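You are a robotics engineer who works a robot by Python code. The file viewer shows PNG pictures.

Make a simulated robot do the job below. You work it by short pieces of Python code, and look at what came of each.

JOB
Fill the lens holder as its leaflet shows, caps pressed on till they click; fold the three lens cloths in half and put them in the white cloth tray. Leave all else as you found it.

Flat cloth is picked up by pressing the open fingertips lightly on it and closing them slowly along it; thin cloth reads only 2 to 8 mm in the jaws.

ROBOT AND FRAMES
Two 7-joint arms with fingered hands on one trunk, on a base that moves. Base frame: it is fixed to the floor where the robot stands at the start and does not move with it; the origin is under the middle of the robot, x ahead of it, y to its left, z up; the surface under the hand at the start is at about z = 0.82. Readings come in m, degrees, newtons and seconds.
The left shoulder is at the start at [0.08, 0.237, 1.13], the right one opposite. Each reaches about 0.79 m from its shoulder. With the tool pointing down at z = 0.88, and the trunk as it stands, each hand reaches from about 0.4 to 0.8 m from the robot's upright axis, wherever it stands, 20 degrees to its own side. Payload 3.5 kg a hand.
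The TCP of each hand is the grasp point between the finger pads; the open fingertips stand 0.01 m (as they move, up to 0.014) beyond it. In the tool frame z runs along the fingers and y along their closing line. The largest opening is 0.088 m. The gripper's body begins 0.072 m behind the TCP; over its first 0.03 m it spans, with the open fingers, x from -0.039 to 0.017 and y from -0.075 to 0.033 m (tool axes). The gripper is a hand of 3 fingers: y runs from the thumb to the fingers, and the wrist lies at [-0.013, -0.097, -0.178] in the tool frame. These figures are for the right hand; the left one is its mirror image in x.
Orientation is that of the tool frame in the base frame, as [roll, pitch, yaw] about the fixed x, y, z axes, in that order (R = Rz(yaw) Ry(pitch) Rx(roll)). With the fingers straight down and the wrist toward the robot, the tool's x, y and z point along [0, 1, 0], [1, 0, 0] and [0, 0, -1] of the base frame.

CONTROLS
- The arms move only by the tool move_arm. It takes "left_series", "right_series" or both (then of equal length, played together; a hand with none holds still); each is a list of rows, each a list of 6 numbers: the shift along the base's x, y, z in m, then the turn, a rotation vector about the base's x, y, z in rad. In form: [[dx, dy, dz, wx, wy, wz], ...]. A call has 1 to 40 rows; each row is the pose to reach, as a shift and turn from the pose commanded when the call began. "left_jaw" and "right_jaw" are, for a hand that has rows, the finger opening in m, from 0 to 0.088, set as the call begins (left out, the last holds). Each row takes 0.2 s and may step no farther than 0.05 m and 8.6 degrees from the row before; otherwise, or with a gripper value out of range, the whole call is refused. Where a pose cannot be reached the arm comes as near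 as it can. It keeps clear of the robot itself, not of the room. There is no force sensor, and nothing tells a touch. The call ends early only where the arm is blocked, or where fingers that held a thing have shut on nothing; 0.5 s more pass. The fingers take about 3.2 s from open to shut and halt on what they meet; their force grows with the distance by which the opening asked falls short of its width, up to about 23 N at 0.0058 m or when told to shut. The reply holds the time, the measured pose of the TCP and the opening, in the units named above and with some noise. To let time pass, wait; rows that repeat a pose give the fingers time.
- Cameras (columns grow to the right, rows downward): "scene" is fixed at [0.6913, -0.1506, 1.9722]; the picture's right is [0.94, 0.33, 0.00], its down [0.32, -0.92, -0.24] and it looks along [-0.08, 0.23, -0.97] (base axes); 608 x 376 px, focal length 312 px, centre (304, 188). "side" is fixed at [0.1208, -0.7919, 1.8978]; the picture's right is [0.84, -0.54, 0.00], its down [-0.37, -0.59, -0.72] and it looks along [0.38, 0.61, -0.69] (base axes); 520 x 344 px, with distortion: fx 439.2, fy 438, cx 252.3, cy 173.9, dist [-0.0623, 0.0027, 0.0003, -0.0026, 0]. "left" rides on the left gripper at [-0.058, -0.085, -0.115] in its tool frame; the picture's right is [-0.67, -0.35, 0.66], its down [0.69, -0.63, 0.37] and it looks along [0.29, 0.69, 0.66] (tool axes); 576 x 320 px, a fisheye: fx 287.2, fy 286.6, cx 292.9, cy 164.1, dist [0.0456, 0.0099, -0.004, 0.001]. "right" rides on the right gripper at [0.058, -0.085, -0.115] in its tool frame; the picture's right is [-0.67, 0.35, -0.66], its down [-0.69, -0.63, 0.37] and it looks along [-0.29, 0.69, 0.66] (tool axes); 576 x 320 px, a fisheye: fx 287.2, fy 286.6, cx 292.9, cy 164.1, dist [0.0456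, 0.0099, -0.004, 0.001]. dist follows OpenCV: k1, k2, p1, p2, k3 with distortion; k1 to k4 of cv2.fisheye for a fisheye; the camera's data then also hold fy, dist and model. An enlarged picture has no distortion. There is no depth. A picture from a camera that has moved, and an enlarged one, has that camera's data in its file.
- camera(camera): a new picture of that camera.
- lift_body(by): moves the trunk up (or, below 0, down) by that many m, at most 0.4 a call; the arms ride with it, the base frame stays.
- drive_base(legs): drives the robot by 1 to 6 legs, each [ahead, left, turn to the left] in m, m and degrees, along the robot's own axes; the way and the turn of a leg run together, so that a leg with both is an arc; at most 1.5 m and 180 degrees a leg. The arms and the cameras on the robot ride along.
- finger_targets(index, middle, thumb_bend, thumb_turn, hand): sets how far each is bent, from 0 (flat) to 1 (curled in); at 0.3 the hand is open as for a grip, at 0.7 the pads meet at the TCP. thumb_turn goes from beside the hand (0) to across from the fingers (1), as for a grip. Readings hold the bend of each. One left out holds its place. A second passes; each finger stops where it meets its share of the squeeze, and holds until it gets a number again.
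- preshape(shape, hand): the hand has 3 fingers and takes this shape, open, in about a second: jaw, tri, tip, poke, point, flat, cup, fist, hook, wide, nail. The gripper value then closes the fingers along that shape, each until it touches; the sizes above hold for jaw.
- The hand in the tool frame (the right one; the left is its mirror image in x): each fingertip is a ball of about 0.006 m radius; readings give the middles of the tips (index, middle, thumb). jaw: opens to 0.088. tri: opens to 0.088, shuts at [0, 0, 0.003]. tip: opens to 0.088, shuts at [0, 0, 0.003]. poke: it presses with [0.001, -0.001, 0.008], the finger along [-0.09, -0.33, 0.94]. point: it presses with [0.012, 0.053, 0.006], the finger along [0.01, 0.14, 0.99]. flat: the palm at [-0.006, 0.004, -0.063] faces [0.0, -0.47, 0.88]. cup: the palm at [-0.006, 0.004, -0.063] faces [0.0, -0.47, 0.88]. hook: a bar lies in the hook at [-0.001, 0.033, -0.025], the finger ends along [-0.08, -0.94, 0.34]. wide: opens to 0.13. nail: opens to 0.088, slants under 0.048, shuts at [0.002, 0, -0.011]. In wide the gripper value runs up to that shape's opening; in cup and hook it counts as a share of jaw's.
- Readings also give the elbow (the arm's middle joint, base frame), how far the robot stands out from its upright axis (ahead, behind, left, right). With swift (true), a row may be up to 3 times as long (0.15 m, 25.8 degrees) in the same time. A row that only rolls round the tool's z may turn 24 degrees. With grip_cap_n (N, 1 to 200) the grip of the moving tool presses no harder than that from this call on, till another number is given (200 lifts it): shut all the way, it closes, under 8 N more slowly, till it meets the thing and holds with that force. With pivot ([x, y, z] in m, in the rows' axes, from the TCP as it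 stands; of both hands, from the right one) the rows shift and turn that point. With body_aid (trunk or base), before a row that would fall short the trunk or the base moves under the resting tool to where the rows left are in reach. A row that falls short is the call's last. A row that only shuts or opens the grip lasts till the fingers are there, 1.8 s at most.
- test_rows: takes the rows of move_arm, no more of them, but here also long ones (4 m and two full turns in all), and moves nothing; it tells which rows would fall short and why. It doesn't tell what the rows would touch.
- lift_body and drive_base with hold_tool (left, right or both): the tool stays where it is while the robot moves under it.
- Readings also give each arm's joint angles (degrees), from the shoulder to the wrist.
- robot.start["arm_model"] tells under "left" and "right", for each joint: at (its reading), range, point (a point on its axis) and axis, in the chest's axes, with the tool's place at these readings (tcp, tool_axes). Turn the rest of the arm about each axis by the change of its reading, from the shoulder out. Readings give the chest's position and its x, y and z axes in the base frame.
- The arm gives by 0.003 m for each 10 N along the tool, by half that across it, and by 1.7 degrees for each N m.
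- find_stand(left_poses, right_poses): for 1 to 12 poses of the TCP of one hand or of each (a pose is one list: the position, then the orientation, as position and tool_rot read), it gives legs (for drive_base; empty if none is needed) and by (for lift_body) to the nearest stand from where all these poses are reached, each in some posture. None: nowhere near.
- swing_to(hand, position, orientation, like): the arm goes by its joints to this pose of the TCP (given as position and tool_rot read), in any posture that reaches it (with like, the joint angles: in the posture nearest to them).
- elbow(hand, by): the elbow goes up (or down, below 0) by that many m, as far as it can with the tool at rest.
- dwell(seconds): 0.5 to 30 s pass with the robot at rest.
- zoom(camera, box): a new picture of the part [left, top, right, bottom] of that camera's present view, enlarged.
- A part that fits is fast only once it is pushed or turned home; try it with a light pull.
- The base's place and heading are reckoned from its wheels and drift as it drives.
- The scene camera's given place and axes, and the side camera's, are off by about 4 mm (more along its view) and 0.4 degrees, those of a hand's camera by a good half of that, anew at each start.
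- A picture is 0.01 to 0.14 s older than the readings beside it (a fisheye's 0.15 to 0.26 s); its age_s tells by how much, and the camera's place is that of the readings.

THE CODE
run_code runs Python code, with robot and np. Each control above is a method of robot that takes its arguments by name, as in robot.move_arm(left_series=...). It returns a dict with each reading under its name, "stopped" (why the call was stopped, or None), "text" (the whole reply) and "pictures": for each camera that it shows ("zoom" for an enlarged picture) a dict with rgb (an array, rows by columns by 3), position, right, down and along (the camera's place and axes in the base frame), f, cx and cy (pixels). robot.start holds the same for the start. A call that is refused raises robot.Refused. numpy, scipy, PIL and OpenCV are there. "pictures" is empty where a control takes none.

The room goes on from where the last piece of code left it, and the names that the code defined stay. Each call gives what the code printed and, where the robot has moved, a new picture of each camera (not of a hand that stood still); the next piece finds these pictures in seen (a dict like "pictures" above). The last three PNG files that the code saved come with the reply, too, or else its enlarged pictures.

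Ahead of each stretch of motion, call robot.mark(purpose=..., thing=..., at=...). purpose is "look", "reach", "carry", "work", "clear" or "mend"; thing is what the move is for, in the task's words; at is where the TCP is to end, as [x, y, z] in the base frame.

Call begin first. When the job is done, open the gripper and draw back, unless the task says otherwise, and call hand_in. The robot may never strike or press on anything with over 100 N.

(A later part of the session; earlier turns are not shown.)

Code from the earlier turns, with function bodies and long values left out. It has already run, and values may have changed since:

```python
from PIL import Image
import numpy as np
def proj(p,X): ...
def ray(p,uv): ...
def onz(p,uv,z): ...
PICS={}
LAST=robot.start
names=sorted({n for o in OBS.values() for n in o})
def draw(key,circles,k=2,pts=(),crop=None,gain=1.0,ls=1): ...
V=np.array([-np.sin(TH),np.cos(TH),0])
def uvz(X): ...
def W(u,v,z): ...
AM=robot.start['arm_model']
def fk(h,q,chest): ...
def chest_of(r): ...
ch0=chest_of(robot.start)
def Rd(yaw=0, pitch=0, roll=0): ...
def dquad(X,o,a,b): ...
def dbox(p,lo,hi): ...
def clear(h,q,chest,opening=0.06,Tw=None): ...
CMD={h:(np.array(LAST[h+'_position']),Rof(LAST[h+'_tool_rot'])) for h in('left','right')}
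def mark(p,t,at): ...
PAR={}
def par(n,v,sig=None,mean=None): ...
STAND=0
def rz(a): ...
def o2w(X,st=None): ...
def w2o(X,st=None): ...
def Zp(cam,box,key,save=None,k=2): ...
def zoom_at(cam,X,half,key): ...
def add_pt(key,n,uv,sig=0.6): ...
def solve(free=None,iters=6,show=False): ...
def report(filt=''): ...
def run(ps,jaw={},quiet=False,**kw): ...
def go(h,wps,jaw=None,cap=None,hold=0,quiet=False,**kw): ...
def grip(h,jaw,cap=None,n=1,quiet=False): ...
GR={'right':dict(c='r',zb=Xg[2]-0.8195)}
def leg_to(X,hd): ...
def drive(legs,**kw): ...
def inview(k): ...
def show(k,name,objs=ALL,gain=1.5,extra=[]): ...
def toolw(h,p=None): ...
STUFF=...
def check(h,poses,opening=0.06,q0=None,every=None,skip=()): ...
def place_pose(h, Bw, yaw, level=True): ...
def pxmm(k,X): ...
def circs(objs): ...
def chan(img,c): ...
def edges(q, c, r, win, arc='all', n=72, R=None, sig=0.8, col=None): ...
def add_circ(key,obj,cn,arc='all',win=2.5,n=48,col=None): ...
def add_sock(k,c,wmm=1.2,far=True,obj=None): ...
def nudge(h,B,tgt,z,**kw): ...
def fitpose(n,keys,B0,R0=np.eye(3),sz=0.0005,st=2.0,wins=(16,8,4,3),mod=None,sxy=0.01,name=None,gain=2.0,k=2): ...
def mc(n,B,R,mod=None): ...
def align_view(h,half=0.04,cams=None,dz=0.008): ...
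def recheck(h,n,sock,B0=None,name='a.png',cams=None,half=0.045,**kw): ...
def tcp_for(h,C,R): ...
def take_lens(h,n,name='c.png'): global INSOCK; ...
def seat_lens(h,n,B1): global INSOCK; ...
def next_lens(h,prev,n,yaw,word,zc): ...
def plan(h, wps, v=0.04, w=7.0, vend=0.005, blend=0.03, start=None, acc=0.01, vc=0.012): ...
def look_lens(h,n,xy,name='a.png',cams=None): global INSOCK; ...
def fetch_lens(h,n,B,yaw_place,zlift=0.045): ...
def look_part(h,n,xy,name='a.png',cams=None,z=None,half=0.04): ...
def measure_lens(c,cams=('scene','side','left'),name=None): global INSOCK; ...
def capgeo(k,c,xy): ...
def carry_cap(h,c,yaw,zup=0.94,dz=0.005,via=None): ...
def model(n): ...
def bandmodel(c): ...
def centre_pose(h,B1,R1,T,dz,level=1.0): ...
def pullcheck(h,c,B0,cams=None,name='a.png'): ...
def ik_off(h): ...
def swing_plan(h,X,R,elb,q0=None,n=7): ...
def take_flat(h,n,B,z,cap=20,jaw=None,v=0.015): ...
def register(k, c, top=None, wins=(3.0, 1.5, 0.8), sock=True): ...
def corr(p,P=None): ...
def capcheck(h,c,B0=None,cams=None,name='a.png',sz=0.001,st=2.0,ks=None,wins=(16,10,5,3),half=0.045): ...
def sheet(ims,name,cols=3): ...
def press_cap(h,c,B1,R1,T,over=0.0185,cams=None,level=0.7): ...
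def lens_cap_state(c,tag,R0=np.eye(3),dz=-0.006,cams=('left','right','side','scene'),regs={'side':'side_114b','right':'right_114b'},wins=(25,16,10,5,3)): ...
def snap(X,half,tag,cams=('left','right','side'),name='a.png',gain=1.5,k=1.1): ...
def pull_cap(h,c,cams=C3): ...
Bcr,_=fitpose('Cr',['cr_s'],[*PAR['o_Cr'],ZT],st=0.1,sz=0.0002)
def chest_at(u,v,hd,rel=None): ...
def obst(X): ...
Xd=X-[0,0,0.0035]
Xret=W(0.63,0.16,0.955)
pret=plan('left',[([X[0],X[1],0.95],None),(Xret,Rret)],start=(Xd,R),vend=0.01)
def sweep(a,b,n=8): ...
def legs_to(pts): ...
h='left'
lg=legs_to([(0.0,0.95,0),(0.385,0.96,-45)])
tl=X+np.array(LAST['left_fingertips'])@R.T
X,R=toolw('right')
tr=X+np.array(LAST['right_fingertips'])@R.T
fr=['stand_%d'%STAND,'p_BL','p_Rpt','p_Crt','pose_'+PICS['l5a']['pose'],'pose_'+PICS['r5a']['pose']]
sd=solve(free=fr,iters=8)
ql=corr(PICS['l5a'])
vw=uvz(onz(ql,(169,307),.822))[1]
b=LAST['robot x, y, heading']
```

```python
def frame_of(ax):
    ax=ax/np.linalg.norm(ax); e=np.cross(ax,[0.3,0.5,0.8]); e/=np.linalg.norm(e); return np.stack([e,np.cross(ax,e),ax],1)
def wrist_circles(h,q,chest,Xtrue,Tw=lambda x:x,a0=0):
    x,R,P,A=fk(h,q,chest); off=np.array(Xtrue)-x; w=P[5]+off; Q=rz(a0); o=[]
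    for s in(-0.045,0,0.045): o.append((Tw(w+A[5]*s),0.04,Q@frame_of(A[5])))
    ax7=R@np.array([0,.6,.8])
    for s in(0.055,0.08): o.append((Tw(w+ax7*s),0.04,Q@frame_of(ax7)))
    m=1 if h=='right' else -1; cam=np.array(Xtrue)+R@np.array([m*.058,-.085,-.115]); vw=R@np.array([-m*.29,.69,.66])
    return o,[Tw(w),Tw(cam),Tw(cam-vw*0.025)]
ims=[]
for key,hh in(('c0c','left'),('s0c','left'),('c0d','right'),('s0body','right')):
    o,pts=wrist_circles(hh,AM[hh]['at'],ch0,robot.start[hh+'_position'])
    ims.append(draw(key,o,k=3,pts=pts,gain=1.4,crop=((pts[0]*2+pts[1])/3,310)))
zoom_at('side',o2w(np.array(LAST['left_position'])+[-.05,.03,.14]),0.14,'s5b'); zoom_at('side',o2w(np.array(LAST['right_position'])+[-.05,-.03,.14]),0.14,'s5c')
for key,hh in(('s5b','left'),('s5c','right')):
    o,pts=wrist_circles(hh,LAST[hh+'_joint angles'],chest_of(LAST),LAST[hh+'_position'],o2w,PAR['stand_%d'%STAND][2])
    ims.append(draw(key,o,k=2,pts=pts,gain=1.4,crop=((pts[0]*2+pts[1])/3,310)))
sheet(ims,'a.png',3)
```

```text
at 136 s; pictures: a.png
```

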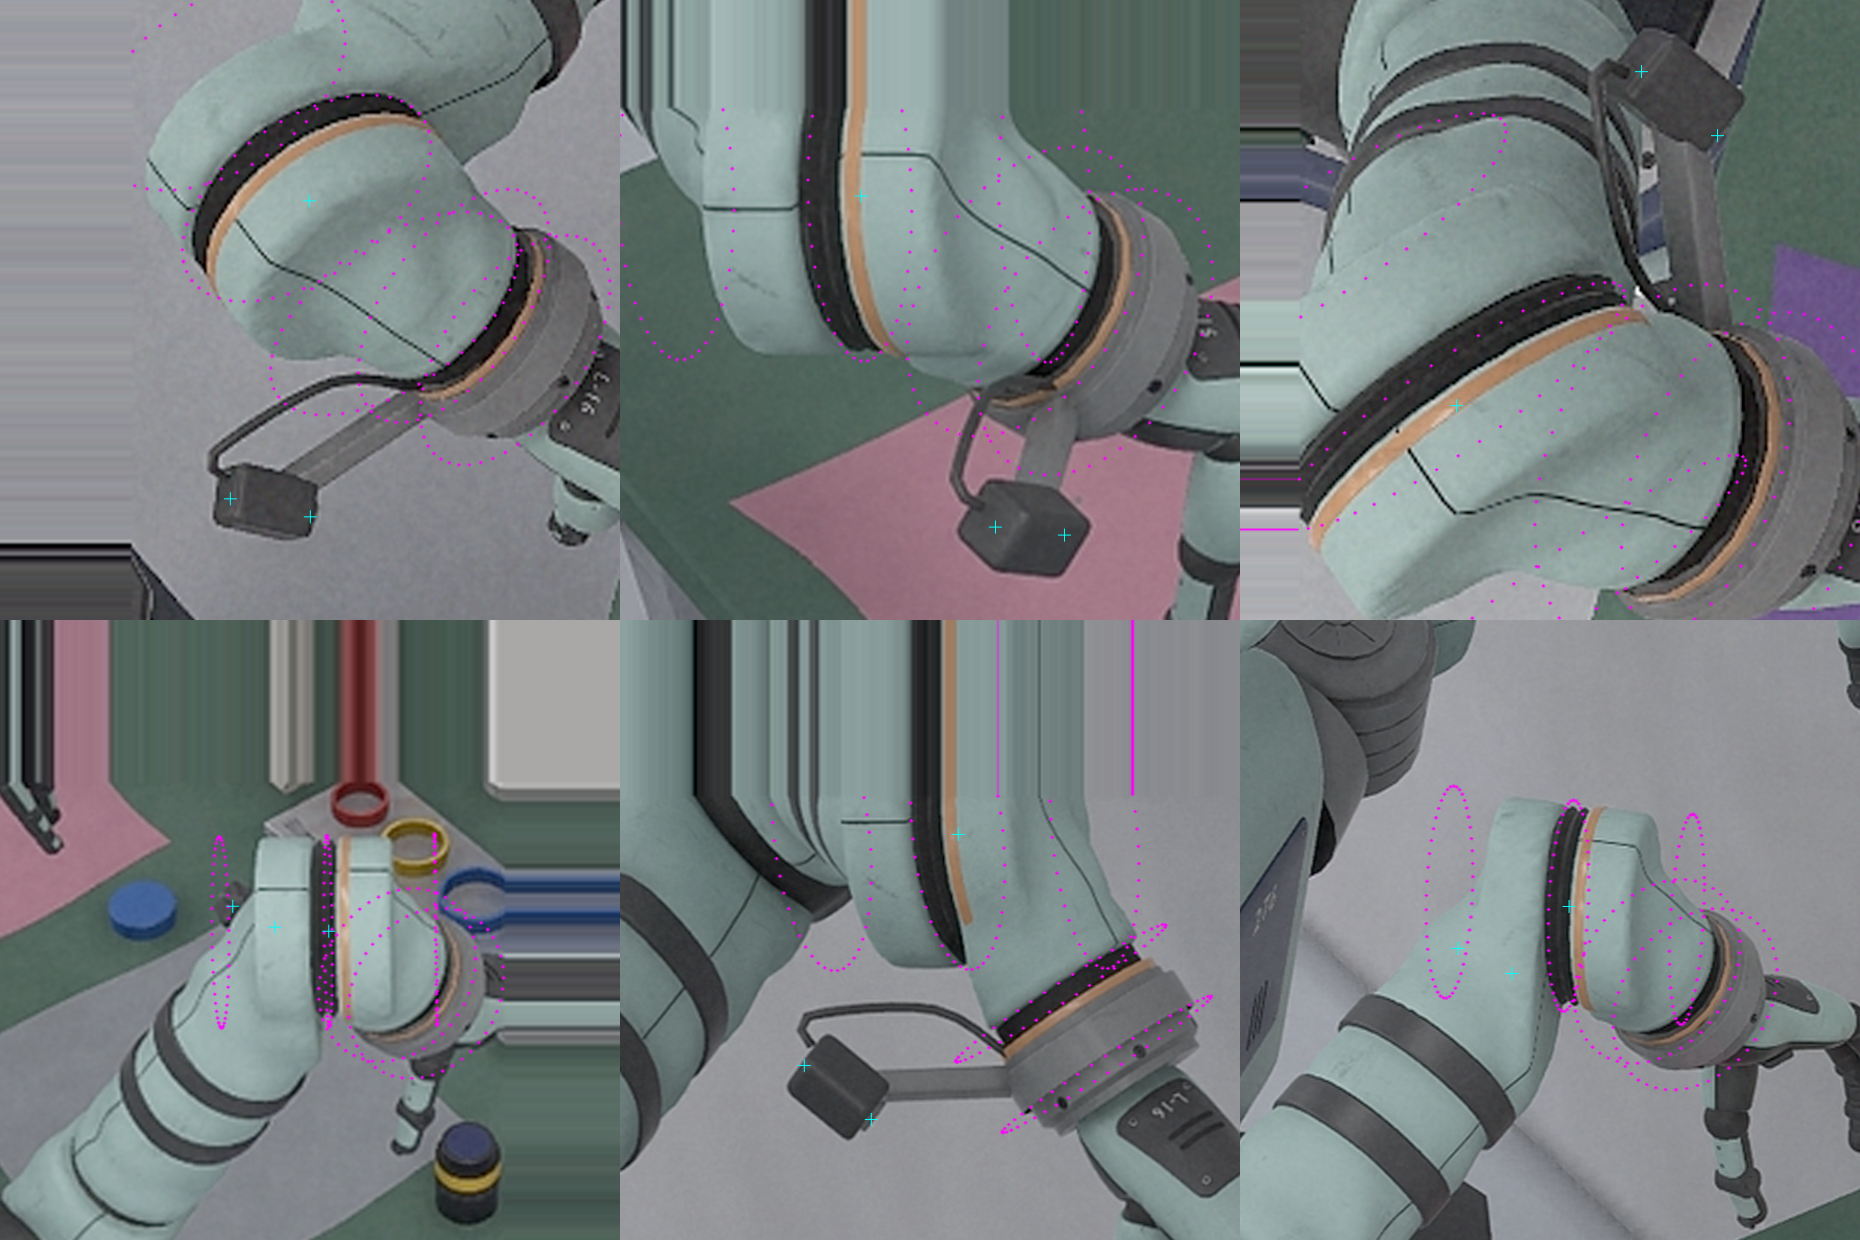

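```python
def body_balls(h,q,chest,opening=0.06):
    x,R,P,A=fk(h,q,chest); m=1 if h=='right' else -1; B=[]; off=np.array([0,0,-0.003])+chest[1][:,0]*0.0035*np.array([1,1,0]); x=x+off; P=P+off
    for t in np.linspace(0,1,7): B.append((P[1]+t*(P[3]-P[1]),0.048,'upper'))
    for t in np.linspace(0,0.85,7): B.append((P[3]+t*(P[5]-P[3]),0.042,'fore'))
    B.append((P[5],0.052,'wrist'))
    T=lambda a,b,c: x+R@np.array([m*a,b,c])
    B+=[(T(-.0127,-.055,-.122),0.04,'flange'),(T(-.01,-.025,-.09),0.03,'palm'),(T(-.005,.005,-.068),0.026,'palm'),(T(.062,-.094,-.124),0.021,'cam'),(T(.066,-.108,-.139),0.008,'cam')]
    o=opening/2+0.006
    for t in(0,.33,.66,1):
        B.append((T(-.002,o+t*(0.03-o)+0.008*np.sin(np.pi*t),0.003-t*0.055),0.015 if t else 0.008,'finger'))
        B.append((T(0,-o+t*(-0.035+o),0.003-t*0.06),0.007+0.008*t,'thumb'))
    return B
def obst(X):
    p=uvz(X)
    return {'wall':1.051-p[0],'table':dbox(p,[.357,-.64,.74],[1.036,.660,.819]),
     'leaflet':min(dquad(p,np.array([.729,.205,.822]),np.array([.1515,0,.261]),np.array([0,.421,0]))-0.003,
                   dquad(p,np.array([.909,.285,.822]),np.array([-.06,0,.205]),np.array([0,.26,0])))}
def Rw(psi): return Rd(psi+7.05-np.degrees(PAR['stand_%d'%STAND][2]))
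def Wo(u,v,z): return w2o(W(u,v,z))
h='left'; Rg=Rw(-77); Xgr=tcp_for(h,[*Bcr[:2],0.8305],Rg); print(uvz(o2w(Xgr)))
Xm=Wo(0.985,0.63,0.856)
p1=plan(h,[(Wo(0.975,0.70,0.875),Rg),(Xm,Rg)],v=0.03); p2=plan(h,[(Xgr+[0,0,0.021],Rg)],start=(Xm,Rg),v=0.025); p3=plan(h,[(Xgr,Rg)],start=(Xgr+[0,0,0.021],Rg))
qs=check(h,p1+p2+p3,0.05)
for q in qs[len(p1)-1::2]: print(clear(h,q,chest_of(LAST),0.05,o2w))
mark('reach','red cap',Xgr); run({h:p1+[p1[-1]]})
Zp('left',[250,20,520,280],'l6a'); zoom_at('scene',o2w(Xm)+[0,0,0.05],0.15,'c6a')
Image.fromarray(draw('l6a',[([*Bcr[:2],0.831],.0164)],pts=[W(.9183,.6243,.822),W(.9078,.5427,.822),W(.859,.5427,.9905)],gain=1.5)).save('a.png'); Image.fromarray(draw('c6a',[],gain=1.5)).save('b.png')
```

```text
[0.9895 0.4594 0.8305]
left 27 rows; end q [108.  23. -47.  27.  91. -74.  10.] elbow [0.7274 0.8953 0.9781] {'wall': (0.019, 'wrist', 23), 'table': (0.055, 'palm', 26), 'leaflet': (0.015, 'cam', 26), 'post': (0.577, 'finger', 23), 'Lr': (0.339, 'finger', 23), 'Ly': (0.382, 'finger', 23), 'Lb': (0.434, 'finger', 23), 'Lw': (0.495, 'finger', 23)}
   every row is in reach
{'wall': (0.024, 'wrist'), 'table': (0.08, 'palm'), 'leaflet': (0.083, 'cam')}
{'wall': (0.023, 'wrist'), 'table': (0.079, 'palm'), 'leaflet': (0.061, 'cam')}
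{'wall': (0.022, 'wrist'), 'table': (0.078, 'palm'), 'leaflet': (0.049, 'cam')}
{'wall': (0.021, 'wrist'), 'table': (0.077, 'palm'), 'leaflet': (0.039, 'cam')}
{'wall': (0.02, 'wrist'), 'table': (0.076, 'palm'), 'leaflet': (0.023, 'cam')}
{'wall': (0.02, 'wrist'), 'table': (0.076, 'palm'), 'leaflet': (0.021, 'cam')}
{'wall': (0.019, 'wrist'), 'table': (0.067, 'palm'), 'leaflet': (0.018, 'cam')}
{'wall': (0.019, 'wrist'), 'table': (0.055, 'palm'), 'leaflet': (0.015, 'cam')}
left t 139.0 pos [0.8844 0.7303 0.8557] off mm [-1.   0.6 -0.3] deg [ 0.  -0.1 -0.1] open 0.0493 elbow [0.805, 1.098, 0.951] q [ 88.  61. -43.  90. 100. -85.  38.]
chest [0.3126, 0.9548, 0.9761] [0.2468, 1.0086, -38.7]
at 139 s; pictures: scene, left, side, a.png, b.png
```

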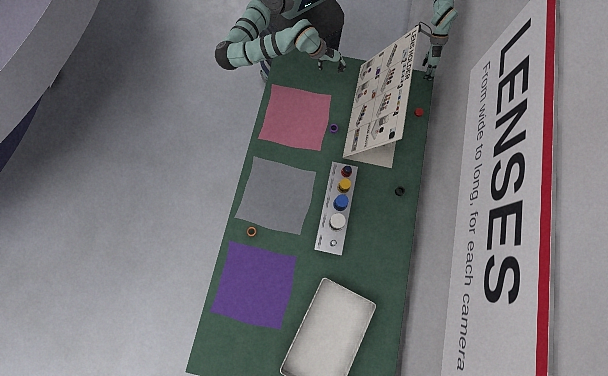

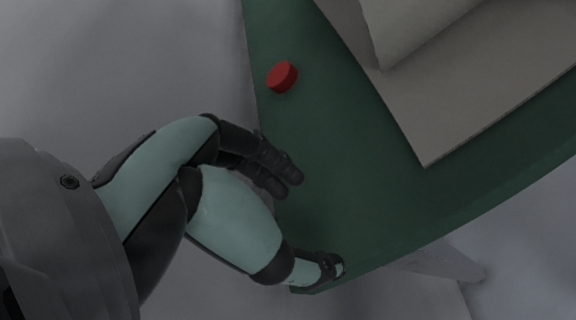

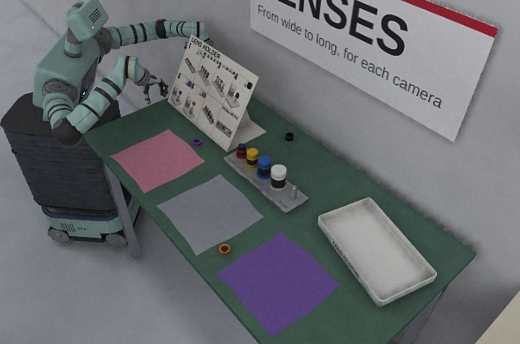

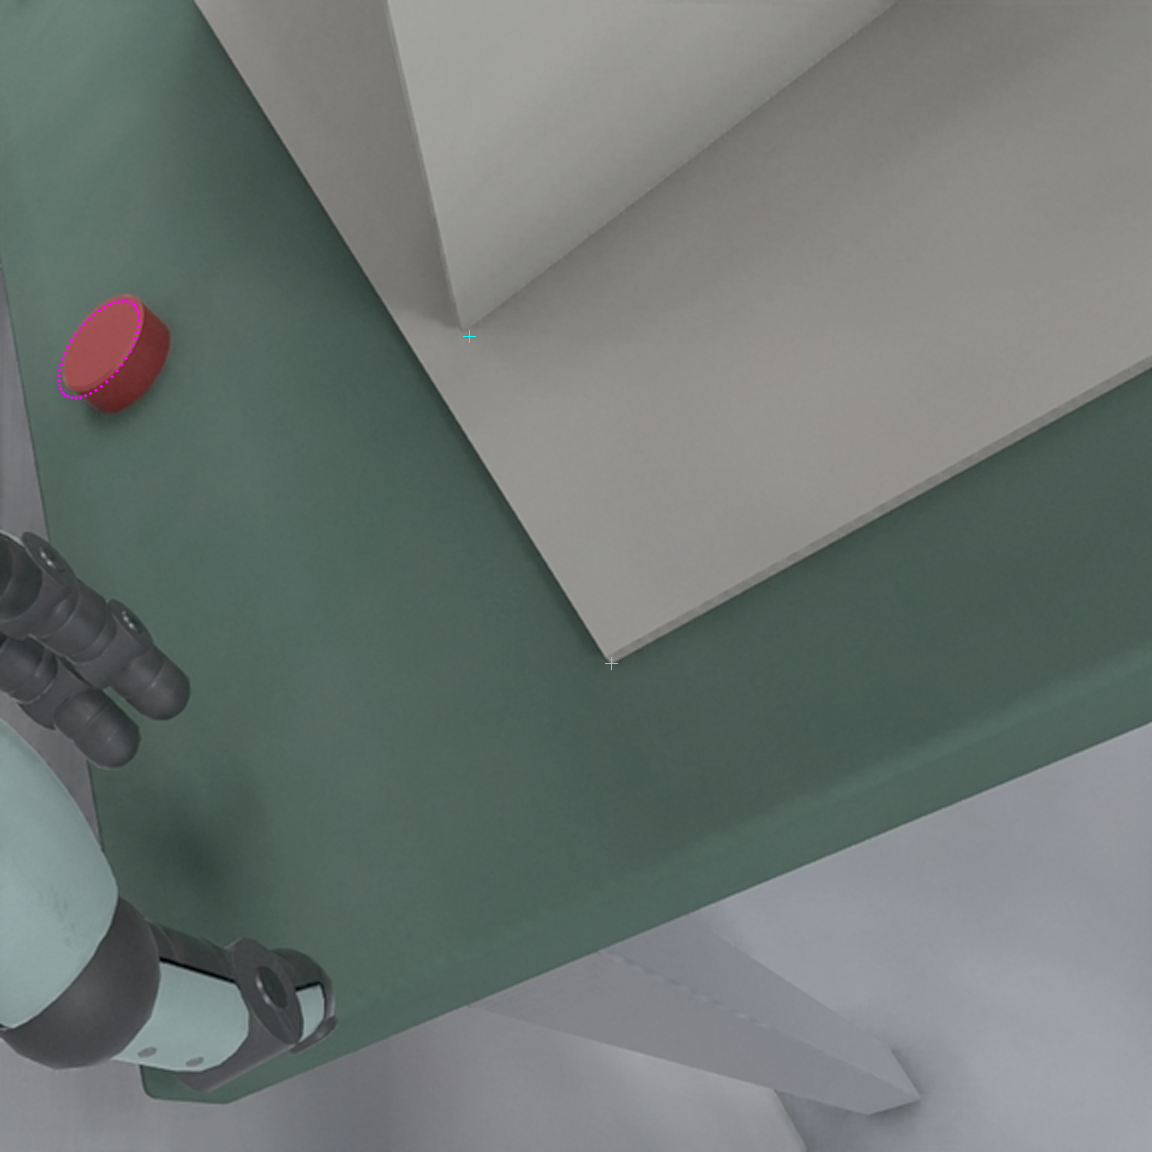

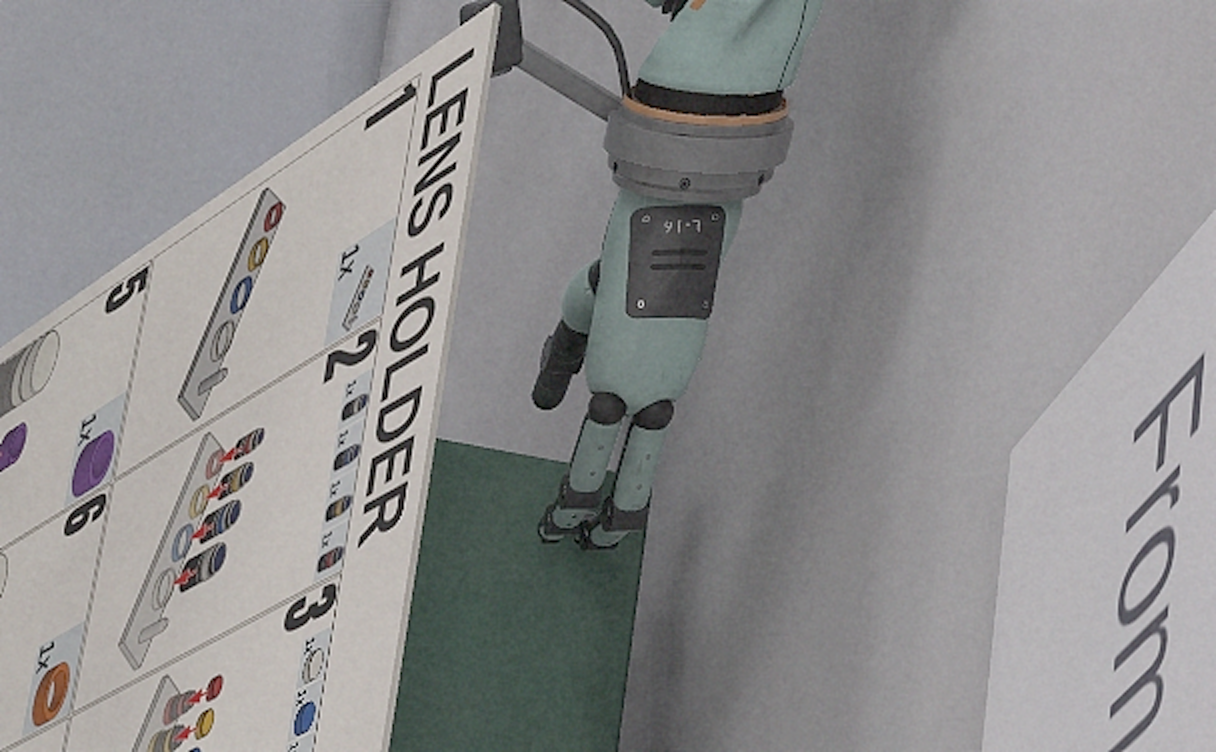

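```python
import inspect
print([np.round(uvz(o2w(p[0])),3) for p in p2])
mark('reach','red cap',p2[-1][0])
run({'left':p2+[p2[-1]]})
Bc=look_part('left','Cr',Bcr[:2])
print(Bc, Bcr)
```

```text
[array([0.985, 0.616, 0.856]), array([0.986, 0.594, 0.855]), array([0.987, 0.57 , 0.854]), array([0.987, 0.548, 0.854]), array([0.988, 0.529, 0.853]), array([0.988, 0.512, 0.853]), array([0.988, 0.497, 0.852]), array([0.989, 0.484, 0.852]), array([0.989, 0.473, 0.852]), array([0.989, 0.465, 0.852]), array([0.989, 0.459, 0.852])]
left t 141.6 pos [0.9078 0.5583 0.852 ] off mm [ 0.6 -2.1  0.5] deg [ 0.  -0.1 -0.2] open 0.0493 elbow [0.719, 0.89, 0.994] q [111.  22. -45.  23.  92. -76.   9.]
chest [0.3125, 0.9539, 0.9761] [0.2467, 1.0086, -38.7]
Cr bottom [0.9266 0.5758 0.8191] shift mm [-0.91 -2.24  0.13] axis [-0.  0.] inl 86/89 sd [0.14 0.12 0.24 1.71 1.7 ]
in tool [ 0.0005 -0.0004  0.0329]
[0.9266 0.5758 0.8191] [0.9275 0.578  0.819 ]
at 142 s; pictures: scene, left, side, a.png
```

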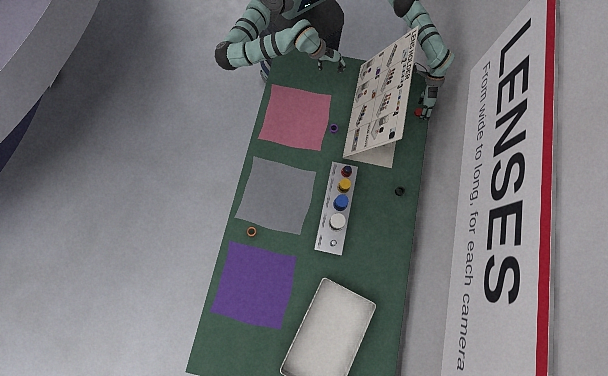

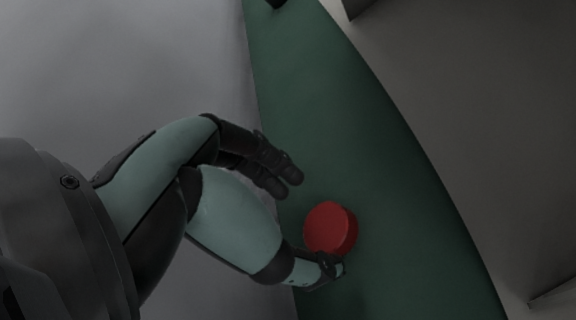

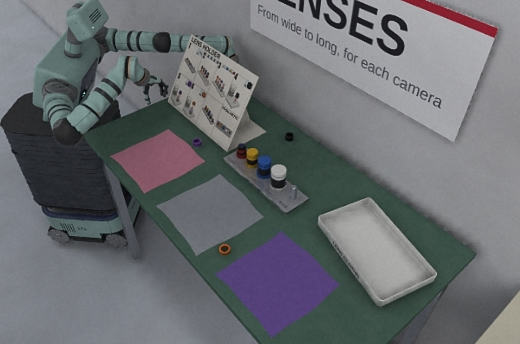

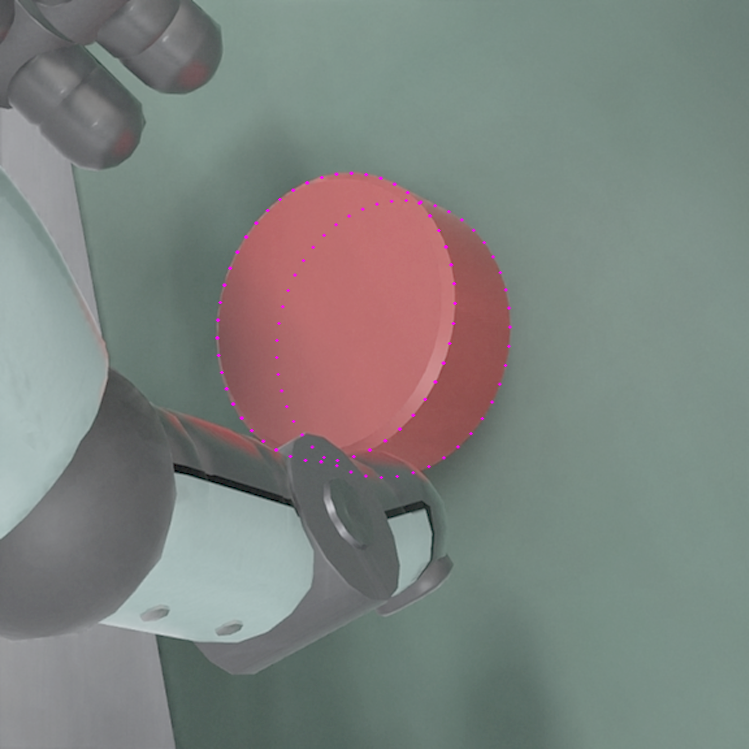

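```python
Rn=CMD['left'][1]; off=np.array(LAST['left_position'])-CMD['left'][0]
Xn=tcp_for('left',[*Bc[:2],0.8305],Rn)-off
print(Xn, CMD['left'][0], off)
pp=plan('left',[(Xn,None)],v=0.015,vend=0.004)
qs=check('left',pp,0.047,skip=('Cr',))
print(np.round(qs))
```

```text
[0.9057 0.5603 0.83  ] [0.9072 0.5604 0.8515] [ 0.0006 -0.0021  0.0005]
left 3 rows; end q [108.  24. -46.  29.  91. -75.  11.] elbow [0.7295 0.8973 0.9759] {'wall': (0.02, 'wrist', 0), 'table': (0.055, 'palm', 2), 'leaflet': (0.013, 'cam', 2), 'post': (0.577, 'finger', 0), 'Lr': (0.338, 'finger', 2), 'Ly': (0.382, 'finger', 0), 'Lb': (0.433, 'finger', 2), 'Lw': (0.495, 'finger', 0)}
   every row is in reach
[[109.  24. -46.  27.  92. -76.  11.]
 [108.  24. -46.  28.  91. -75.  11.]
 [108.  24. -46.  29.  91. -75.  11.]]
at 142 s; pictures: scene, side
```

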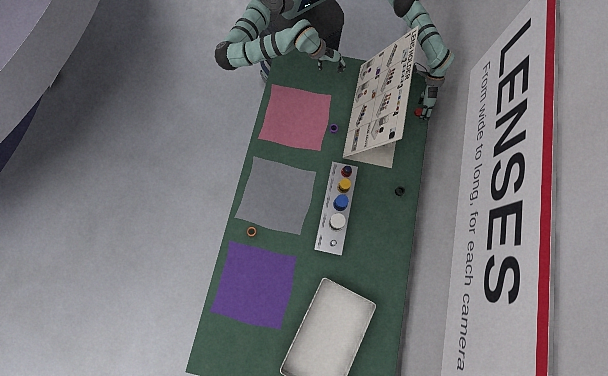

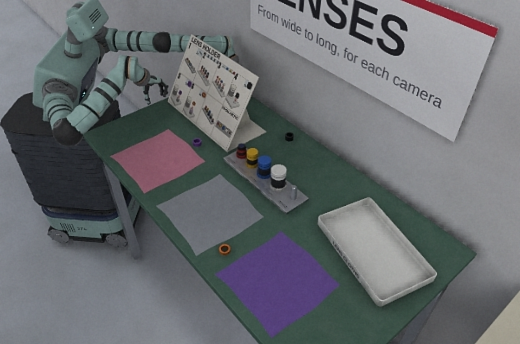

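```python
take_flat('left','Cr',Bc,0.8305,jaw=0.05)
print(GR['left'])
```

```text
left t 142.7 pos [0.9065 0.5583 0.8304] off mm [ 0.8 -2.   0.4] deg [ 0.1 -0.2 -0.1] open 0.0493 elbow [0.726, 0.896, 0.978] q [108.  23. -46.  27.  90. -74.  10.]
chest [0.3124, 0.9539, 0.9761] [0.2468, 1.0086, -38.7]
left t 144.7 pos [0.9065 0.5583 0.8301] off mm [ 0.8 -2.   0.1] deg [ 0.  -0.1 -0.1] open 0.0234 elbow [0.726, 0.896, 0.978] q [108.  23. -46.  27.  90. -74.  10.]
chest [0.3125, 0.9539, 0.9761] [0.2467, 1.0086, -38.7]
[[-0.0059, 0.0159, 0.0028], [0.0092, 0.0173, 0.0027], [0.0005, -0.0198, 0.0017]]
Cr bottom [0.9271 0.576  0.8193] shift mm [0.75 0.27 0.1 ] axis [ 0.016 -0.009] inl 57/63 sd [ 0.31  0.3   0.42 11.11  8.2 ]
in tool [ 2.2986  0.0004 10.8027] [ 0.0135  0.0135 -0.9998]
{'n': 'Cr', 'b': array([0.0023, 0.    , 0.0108]), 'a': array([ 0.0135,  0.0135, -0.9998])}
at 145 s; pictures: scene, left, side, a.png
```

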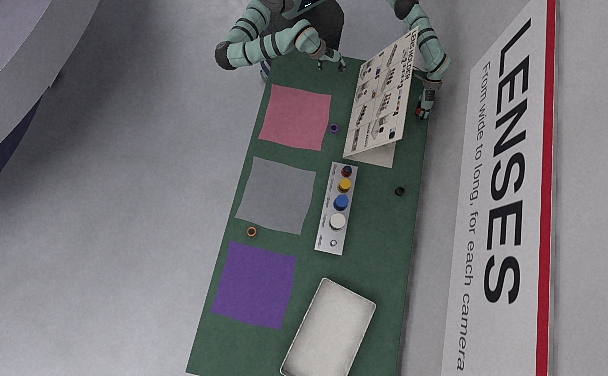

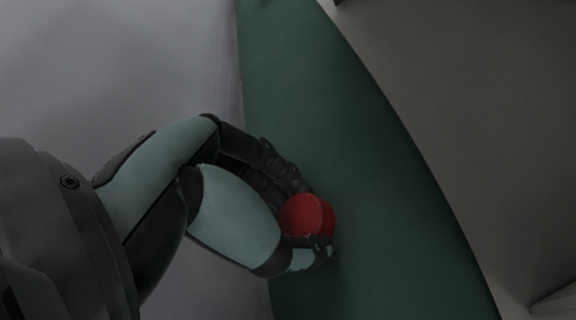

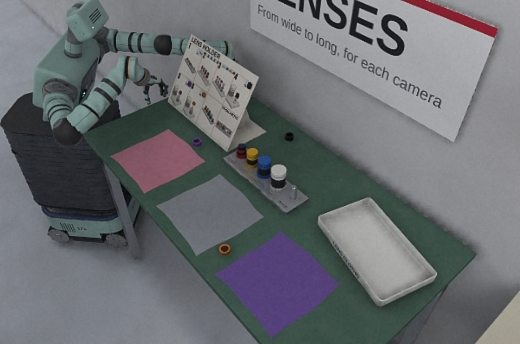

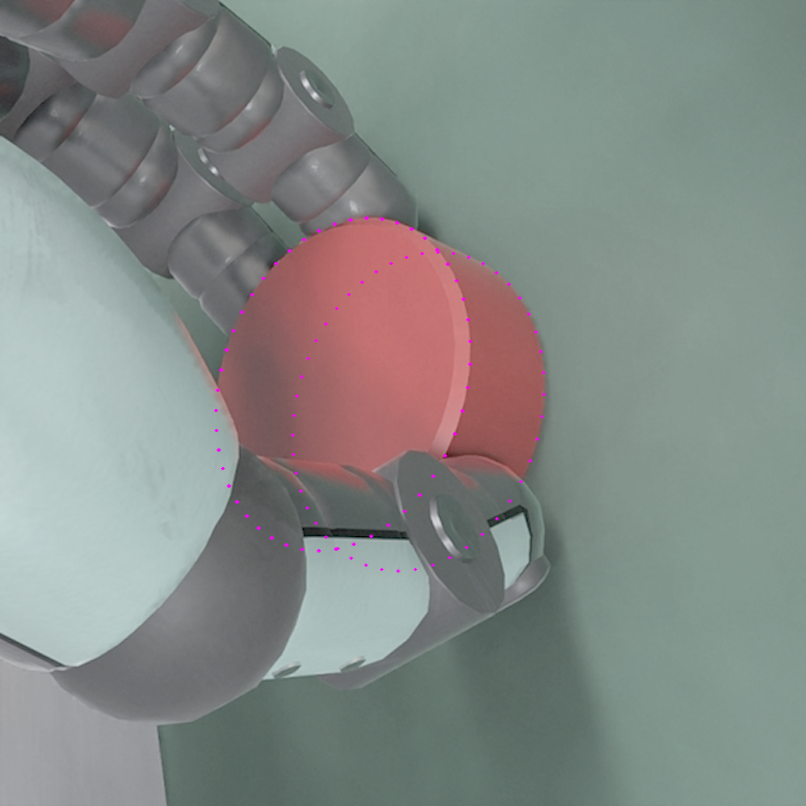

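```python
X0=CMD['left'][0].copy()
Rtr=Rd(LAST['robot x, y, heading'][2]-27)
wps=[(X0+[0,0,0.022],Rg),(Wo(0.985,0.63,0.856),Rg),(Wo(0.975,0.70,0.875),Rg),(np.array([0.7525,0.8956,0.9545]),Rtr)]
pp=plan('left',wps,v=0.03,blend=0.02)
qs=check('left',pp,0.03,skip=('Cr',))
print(np.round(qs))
print([np.round(uvz(o2w(p[0])),3) for p in pp])
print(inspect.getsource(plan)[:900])
```

```text
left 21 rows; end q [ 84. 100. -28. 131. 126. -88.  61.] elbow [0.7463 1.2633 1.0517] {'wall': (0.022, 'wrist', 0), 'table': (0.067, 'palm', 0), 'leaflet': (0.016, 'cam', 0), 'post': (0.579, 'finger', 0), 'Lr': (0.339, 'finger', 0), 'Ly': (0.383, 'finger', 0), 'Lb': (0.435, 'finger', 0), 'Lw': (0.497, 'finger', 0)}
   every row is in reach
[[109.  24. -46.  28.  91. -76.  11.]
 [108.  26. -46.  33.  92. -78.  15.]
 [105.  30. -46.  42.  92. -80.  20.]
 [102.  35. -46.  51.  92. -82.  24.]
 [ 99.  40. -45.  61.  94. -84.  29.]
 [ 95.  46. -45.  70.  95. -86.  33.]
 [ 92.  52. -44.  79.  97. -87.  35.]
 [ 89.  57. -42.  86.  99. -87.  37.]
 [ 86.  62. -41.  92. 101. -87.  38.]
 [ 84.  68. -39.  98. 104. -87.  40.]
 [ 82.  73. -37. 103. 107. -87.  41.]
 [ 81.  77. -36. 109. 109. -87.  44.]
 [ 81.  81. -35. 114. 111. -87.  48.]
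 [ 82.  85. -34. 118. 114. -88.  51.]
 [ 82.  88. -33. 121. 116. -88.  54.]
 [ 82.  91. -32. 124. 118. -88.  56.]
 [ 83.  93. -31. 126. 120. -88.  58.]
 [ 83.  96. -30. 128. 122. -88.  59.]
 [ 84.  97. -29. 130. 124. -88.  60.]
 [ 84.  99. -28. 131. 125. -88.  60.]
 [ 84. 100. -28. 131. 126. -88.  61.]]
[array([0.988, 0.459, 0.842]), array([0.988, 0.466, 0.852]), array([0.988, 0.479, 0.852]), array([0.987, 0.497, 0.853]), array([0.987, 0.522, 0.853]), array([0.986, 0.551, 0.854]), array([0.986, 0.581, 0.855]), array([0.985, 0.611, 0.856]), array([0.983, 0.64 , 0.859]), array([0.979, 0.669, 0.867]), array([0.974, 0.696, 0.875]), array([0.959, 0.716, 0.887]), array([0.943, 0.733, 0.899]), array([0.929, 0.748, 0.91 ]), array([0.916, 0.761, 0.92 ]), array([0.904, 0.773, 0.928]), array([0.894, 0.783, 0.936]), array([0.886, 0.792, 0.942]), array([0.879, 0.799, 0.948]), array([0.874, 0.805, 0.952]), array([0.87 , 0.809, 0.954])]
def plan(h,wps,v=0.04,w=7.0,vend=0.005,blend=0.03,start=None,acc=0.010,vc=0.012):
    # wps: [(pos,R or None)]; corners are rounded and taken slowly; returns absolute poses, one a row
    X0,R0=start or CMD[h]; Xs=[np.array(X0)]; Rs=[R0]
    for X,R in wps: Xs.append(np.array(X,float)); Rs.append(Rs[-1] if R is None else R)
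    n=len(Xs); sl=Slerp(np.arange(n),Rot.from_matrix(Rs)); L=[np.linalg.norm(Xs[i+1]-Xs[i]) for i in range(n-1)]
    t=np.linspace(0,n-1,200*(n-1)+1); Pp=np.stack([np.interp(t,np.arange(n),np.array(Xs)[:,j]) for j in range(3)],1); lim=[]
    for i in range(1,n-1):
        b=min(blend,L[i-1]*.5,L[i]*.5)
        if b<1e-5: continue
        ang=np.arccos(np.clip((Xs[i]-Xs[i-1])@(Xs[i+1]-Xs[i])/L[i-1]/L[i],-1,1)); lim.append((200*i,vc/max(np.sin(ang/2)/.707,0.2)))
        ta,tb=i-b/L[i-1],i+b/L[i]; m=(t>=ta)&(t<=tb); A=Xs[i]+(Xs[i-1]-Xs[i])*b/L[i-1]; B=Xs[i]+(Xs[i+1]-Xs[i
at 145 s; pictures: scene, side
```

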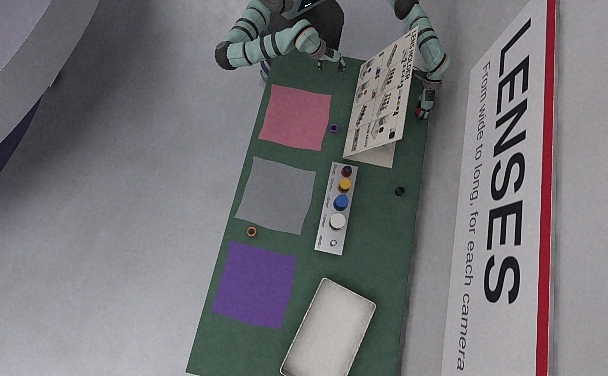

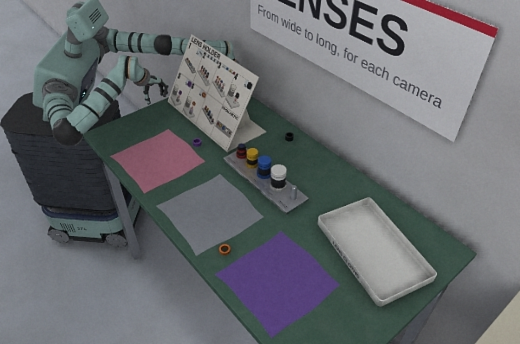

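```python
mark('carry','red cap',pp[-1][0])
run({'left':pp})
print(LAST['left_fingertips'])
print(LAST['robot x, y, heading'], uvz(o2w(np.array([*LAST['robot x, y, heading'][:2],0]))))
for h in ('left','right'): print(h,np.round(uvz(o2w(np.array(LAST[h+'_position']))),3), np.round(uvz(o2w(np.array(LAST[h+'_elbow']))),3))
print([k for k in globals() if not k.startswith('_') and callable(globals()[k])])
```

```text
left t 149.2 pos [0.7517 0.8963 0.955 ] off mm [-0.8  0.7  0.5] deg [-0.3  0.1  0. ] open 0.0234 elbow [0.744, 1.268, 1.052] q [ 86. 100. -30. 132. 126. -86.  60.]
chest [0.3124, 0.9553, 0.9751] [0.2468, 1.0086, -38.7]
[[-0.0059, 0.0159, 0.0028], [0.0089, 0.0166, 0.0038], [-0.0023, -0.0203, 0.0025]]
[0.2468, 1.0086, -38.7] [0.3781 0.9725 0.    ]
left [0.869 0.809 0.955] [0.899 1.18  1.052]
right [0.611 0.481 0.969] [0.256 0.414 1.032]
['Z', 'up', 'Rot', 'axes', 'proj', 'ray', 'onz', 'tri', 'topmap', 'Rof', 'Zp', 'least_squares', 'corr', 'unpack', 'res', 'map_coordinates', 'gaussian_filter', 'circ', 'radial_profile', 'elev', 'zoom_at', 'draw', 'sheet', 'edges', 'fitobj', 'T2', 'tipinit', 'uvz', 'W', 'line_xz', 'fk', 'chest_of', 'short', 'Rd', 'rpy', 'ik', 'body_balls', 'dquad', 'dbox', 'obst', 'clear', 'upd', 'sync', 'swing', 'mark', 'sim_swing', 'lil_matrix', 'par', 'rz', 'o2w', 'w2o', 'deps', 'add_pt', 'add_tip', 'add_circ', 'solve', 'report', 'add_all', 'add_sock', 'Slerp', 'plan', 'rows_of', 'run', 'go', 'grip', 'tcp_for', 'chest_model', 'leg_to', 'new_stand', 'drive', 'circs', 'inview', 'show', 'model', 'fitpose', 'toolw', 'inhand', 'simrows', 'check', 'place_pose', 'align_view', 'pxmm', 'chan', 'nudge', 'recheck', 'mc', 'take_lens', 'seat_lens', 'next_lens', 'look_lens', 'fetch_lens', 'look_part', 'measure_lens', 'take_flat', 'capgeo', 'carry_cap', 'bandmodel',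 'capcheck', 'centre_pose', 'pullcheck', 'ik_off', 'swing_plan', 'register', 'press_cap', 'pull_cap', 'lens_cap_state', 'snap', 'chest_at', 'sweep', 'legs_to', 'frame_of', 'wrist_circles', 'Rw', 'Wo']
at 149 s; pictures: scene, left, side
```

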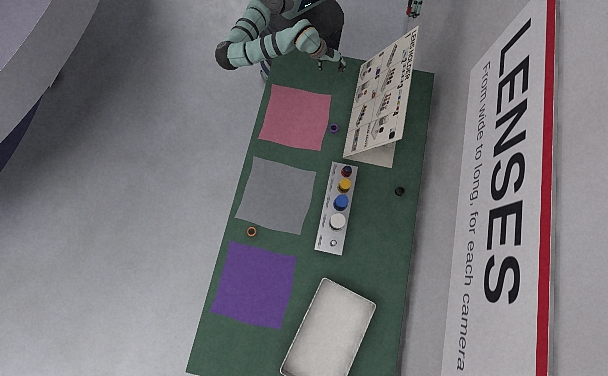

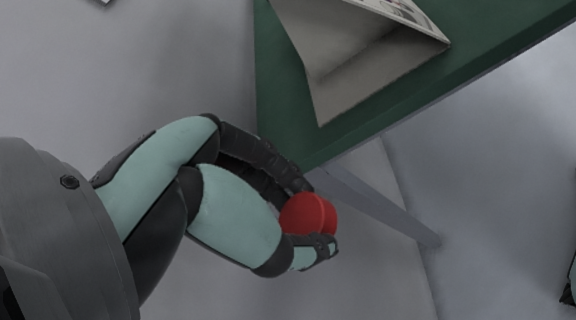

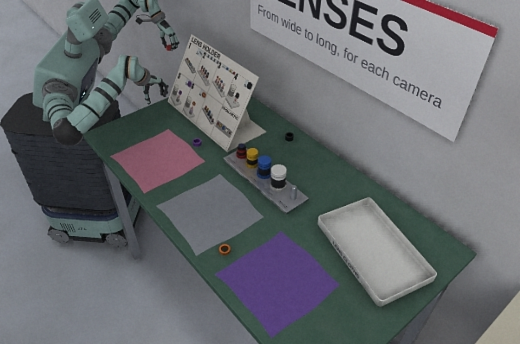

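```python
qret=np.array(LAST['left_joint angles']); qr=np.array(LAST['right_joint angles'])
sweep((0.378,0.972,-44.6),(0.02,0.9,0),12); sweep((0.02,0.9,0),(0.162,-0.07,0),16)
print(legs_to([(0.02,0.9,0),(0.162,-0.07,0)]))
# base footprint against table corner/leg along the true arcs
def arc_pts(b,leg,n=20):
    out=[]
    for t in np.linspace(0,1,n):
        th=np.radians(leg[2])*t; d=rz(np.radians(b[2])+th/2)@np.array([leg[0],leg[1],0])*t*np.sinc(th/2/np.pi)
        out.append([b[0]+d[0],b[1]+d[1],b[2]+leg[2]*t])
    return out
def base_clear(legs):
    b=LAST['robot x, y, heading']; worst=9
    a=np.degrees(PAR['stand_%d'%STAND][2])
    for leg in legs:
        pts=arc_pts(b,leg); b=pts[-1]
        for p in pts:
            c=uvz(o2w(np.array([p[0],p[1],0]))); hd=np.radians(p[2]+a-7.05)
            for lg in [(0.357,0.66),(0.357,0.58),(0.357,-0.64),(0.357,-0.56)]:
                d=rz(-hd)@np.array([lg[0]-c[0],lg[1]-c[1],0]); e=np.hypot(max(0,d[0]-0.23,-d[0]-0.35),max(0,abs(d[1])-0.23)); worst=min(worst,e)
        print(np.round(c,3),np.degrees(hd),worst)
base_clear(legs_to([(0.02,0.9,0),(0.162,-0.07,0)]))
base_clear(legs_to([(0.0,0.95,0),(0.162,-0.07,0)]))
print(LAST['text'][-900:] if 'text' in LAST else LAST.keys())
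```

```text
{('left', 'wall'): (0.097, 'upper'), ('left', 'table'): (0.223, 'palm'), ('left', 'leaflet'): (0.131, 'finger'), ('right', 'wall'): (0.384, 'finger'), ('right', 'table'): (0.114, 'upper'), ('right', 'leaflet'): (0.132, 'finger')}
{('left', 'wall'): (0.368, 'finger'), ('left', 'table'): (0.109, 'upper'), ('left', 'leaflet'): (0.119, 'finger'), ('right', 'wall'): (0.336, 'finger'), ('right', 'table'): (0.111, 'upper'), ('right', 'leaflet'): (0.145, 'finger')}
[[-0.311713832359202, -0.20808483297146066, 44.551181721915384], [0.14200000000000002, -0.9699999999999999, 0.0]]
[0.02 0.9  0.  ] -8.881784197001252e-16 0.001017461477350462
[ 0.162 -0.07   0.   ] -8.881784197001252e-16 0.001017461477350462
[0.   0.95 0.  ] -8.881784197001252e-16 0.007225992484088617
[ 0.162 -0.07   0.   ] -8.881784197001252e-16 0.007225992484088617
d: [0.61, 0.6, 0.57, 1.0]
left_fingertips: [[-0.0059, 0.0159, 0.0028], [0.0089, 0.0166, 0.0038], [-0.0023, -0.0203, 0.0025]]
left_joint angles: [85.9, 100.5, -29.6, 131.7, 125.7, -86.4, 60.5]
left_elbow: [0.744, 1.268, 1.052]
right_position: [0.5289, 0.5433, 0.9691]
right_tool_rot: [180.0, -0.2, 106.7]
right_opening: 0.0532
right_shape: jaw
right_bend: [0.45, 0.45, 0.46, 1.0]
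right_fingertips: [[0.005, 0.0331, 0.0033], [-0.0093, 0.0328, 0.0035], [0.0002, -0.0338, 0.0029]]
right_joint angles: [95.2, 85.6, -38.6, 114.9, 135.5, -89.5, 30.0]
right_elbow: [0.182, 0.44, 1.032]
left joints allow a turn about the tool's z of: [60.0, -70.0]
trunk travel left (down, up): [-0.073, 0.381]
robot x, y, heading: [0.2468, 1.0086, -38.7]
stands out: [0.56, 0.26, 0.58, 0.55]
chest position: [0.3124, 0.9553, 0.9751]
chest axes: [[0.727, -0.5739, -0.377], [0.6196, 0.7849, -0.0001], [0.296, -0.2336, 0.9262]]
at 149 s; pictures: none, as the robot has not moved
```

```python
legs=legs_to([(0.0,0.95,0),(0.158,-0.06,0)])
mark('carry','red cap',Wo(0.628,0.16,0.955))
drive(legs)
print(STAND,PAR['stand_%d'%STAND],LAST['left_opening'],LAST['left_fingertips'])
for h in('left','right'): print(h,np.round(uvz(o2w(np.array(LAST[h+'_position']))),3))
```

```text
left t 156.6 pos [0.5633 0.2259 0.9546] off mm [0. 0. 0.] deg [0. 0. 0.] open 0.0234 elbow [0.301, 0.487, 1.052] q [ 86. 100. -30. 132. 126. -87.  61.]
right t 156.6 pos [ 0.6492 -0.1822  0.969 ] off mm [0. 0. 0.] deg [0. 0. 0.] open 0.0532 elbow [0.472, -0.499, 1.032] q [ 95.  86. -39. 115. 136. -90.  30.]
chest [0.2072, -0.037, 0.975] [0.1216, -0.0478, 5.7]
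3 [0.0312 0.0006 0.0209] 0.0234 [[-0.003, 0.0163, 0.0037], [0.0089, 0.0166, 0.0038], [-0.0028, -0.0199, 0.0017]]
left [0.613 0.162 0.955]
right [ 0.657 -0.253  0.969]
at 157 s; pictures: scene, right, left, side
```

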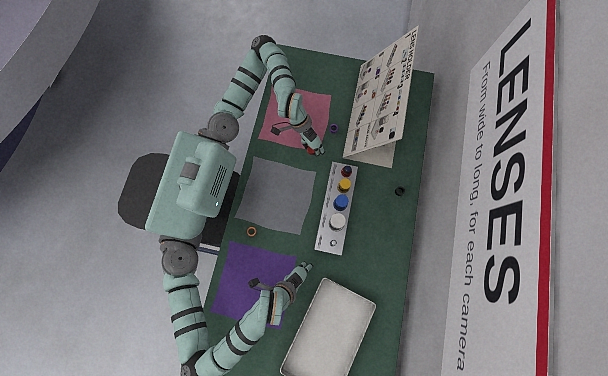

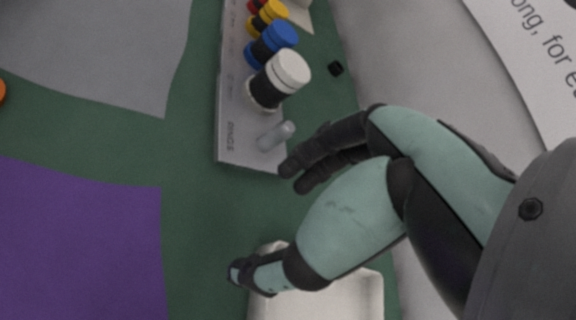

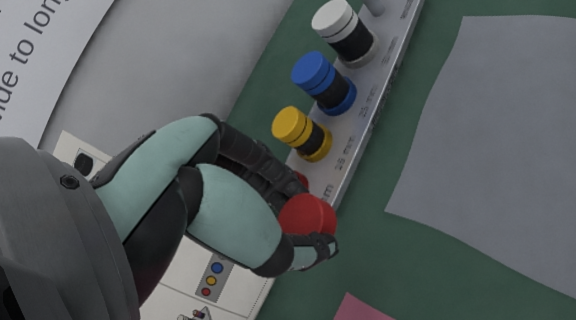

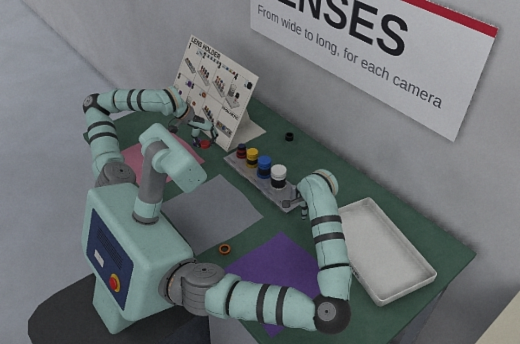

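```python
Zp('left',[250,0,450,200],'s3l',None) if False else None
print([k for k in PAR if not k.startswith('pose_')])
```

```text
['cam_scene', 'cam_side', 'cam_left', 'cam_right', 'tipoff', 'p_G1', 'p_G2', 'p_G3', 'p_G4', 'p_H1', 'p_H2', 'p_H3', 'p_H4', 'p_K1', 'p_K2', 'p_K3', 'p_K4', 'p_PT', 'p_U1', 'p_U2', 'p_U3', 'p_U4', 'zc', 'zh', 'o_Sr', 'c_Sor', 'c_Sir', 'o_Lr', 'c_Btr', 'c_Bbr', 'c_Lgr', 'o_Cr', 'c_Ctr', 'o_Sy', 'c_Soy', 'c_Siy', 'o_Ly', 'c_Bty', 'c_Bby', 'c_Lgy', 'o_Cy', 'c_Cty', 'o_Sb', 'c_Sob', 'c_Sib', 'o_Lb', 'c_Btb', 'c_Bbb', 'c_Lgb', 'o_Cb', 'c_Ctb', 'o_Sw', 'c_Sow', 'c_Siw', 'o_Lw', 'c_Btw', 'c_Bbw', 'c_Lgw', 'o_Cw', 'c_Ctw', 'o_Rk', 'c_Rok', 'c_Rik', 'o_Rp', 'c_Rop', 'c_Rip', 'o_Ro', 'c_Roo', 'c_Rio', 'stand_1', 'c_Sfr', 'c_Sfy', 'c_Sfb', 'c_Sfw', 'o_Lb2', 'stand_2', 'p_BL', 'p_Rpt', 'p_Crt', 'stand_3']
at 157 s; pictures: none, as the robot has not moved
```

```python
Zp('left',[260,0,480,220],'s3l'); Zp('right',[140,0,360,200],'s3r')
objs=['Sr','Sy','Sb','Sw']
show('s3l','a.png',objs); show('s3r','b.png',objs)
for k in('s3l','s3r'):
    print(k,PICS[k]['rgb'].shape,{n:np.round(proj(corr(PICS[k]),PAR['p_'+n])[0]) for n in inview(k)})
```

```text
s3l {'G1': [1048.0, 108.0], 'G4': [568.0, 1078.0], 'H2': [510.0, 90.0], 'H3': [50.0, 1034.0], 'PT': [493.0, 2.0]}
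s3r {'G1': [190.0, 728.0], 'G4': [301.0, 47.0], 'H1': [467.0, 926.0], 'H2': [790.0, 996.0], 'H3': [710.0, 192.0], 'H4': [478.0, 27.0], 'PT': [793.0, 773.0], 'U1': [172.0, 1059.0]}
s3l (576, 576, 3) {'G1': array([524.,  54.]), 'G4': array([284., 539.]), 'H2': array([255.,  45.]), 'H3': array([ 25., 517.]), 'PT': array([247.,   1.])}
s3r (576, 576, 3) {'G1': array([ 95., 364.]), 'G4': array([150.,  24.]), 'H1': array([234., 463.]), 'H2': array([395., 498.]), 'H3': array([355.,  96.]), 'H4': array([239.,  13.]), 'PT': array([396., 387.]), 'U1': array([ 86., 530.])}
at 157 s; pictures: a.png, b.png
```

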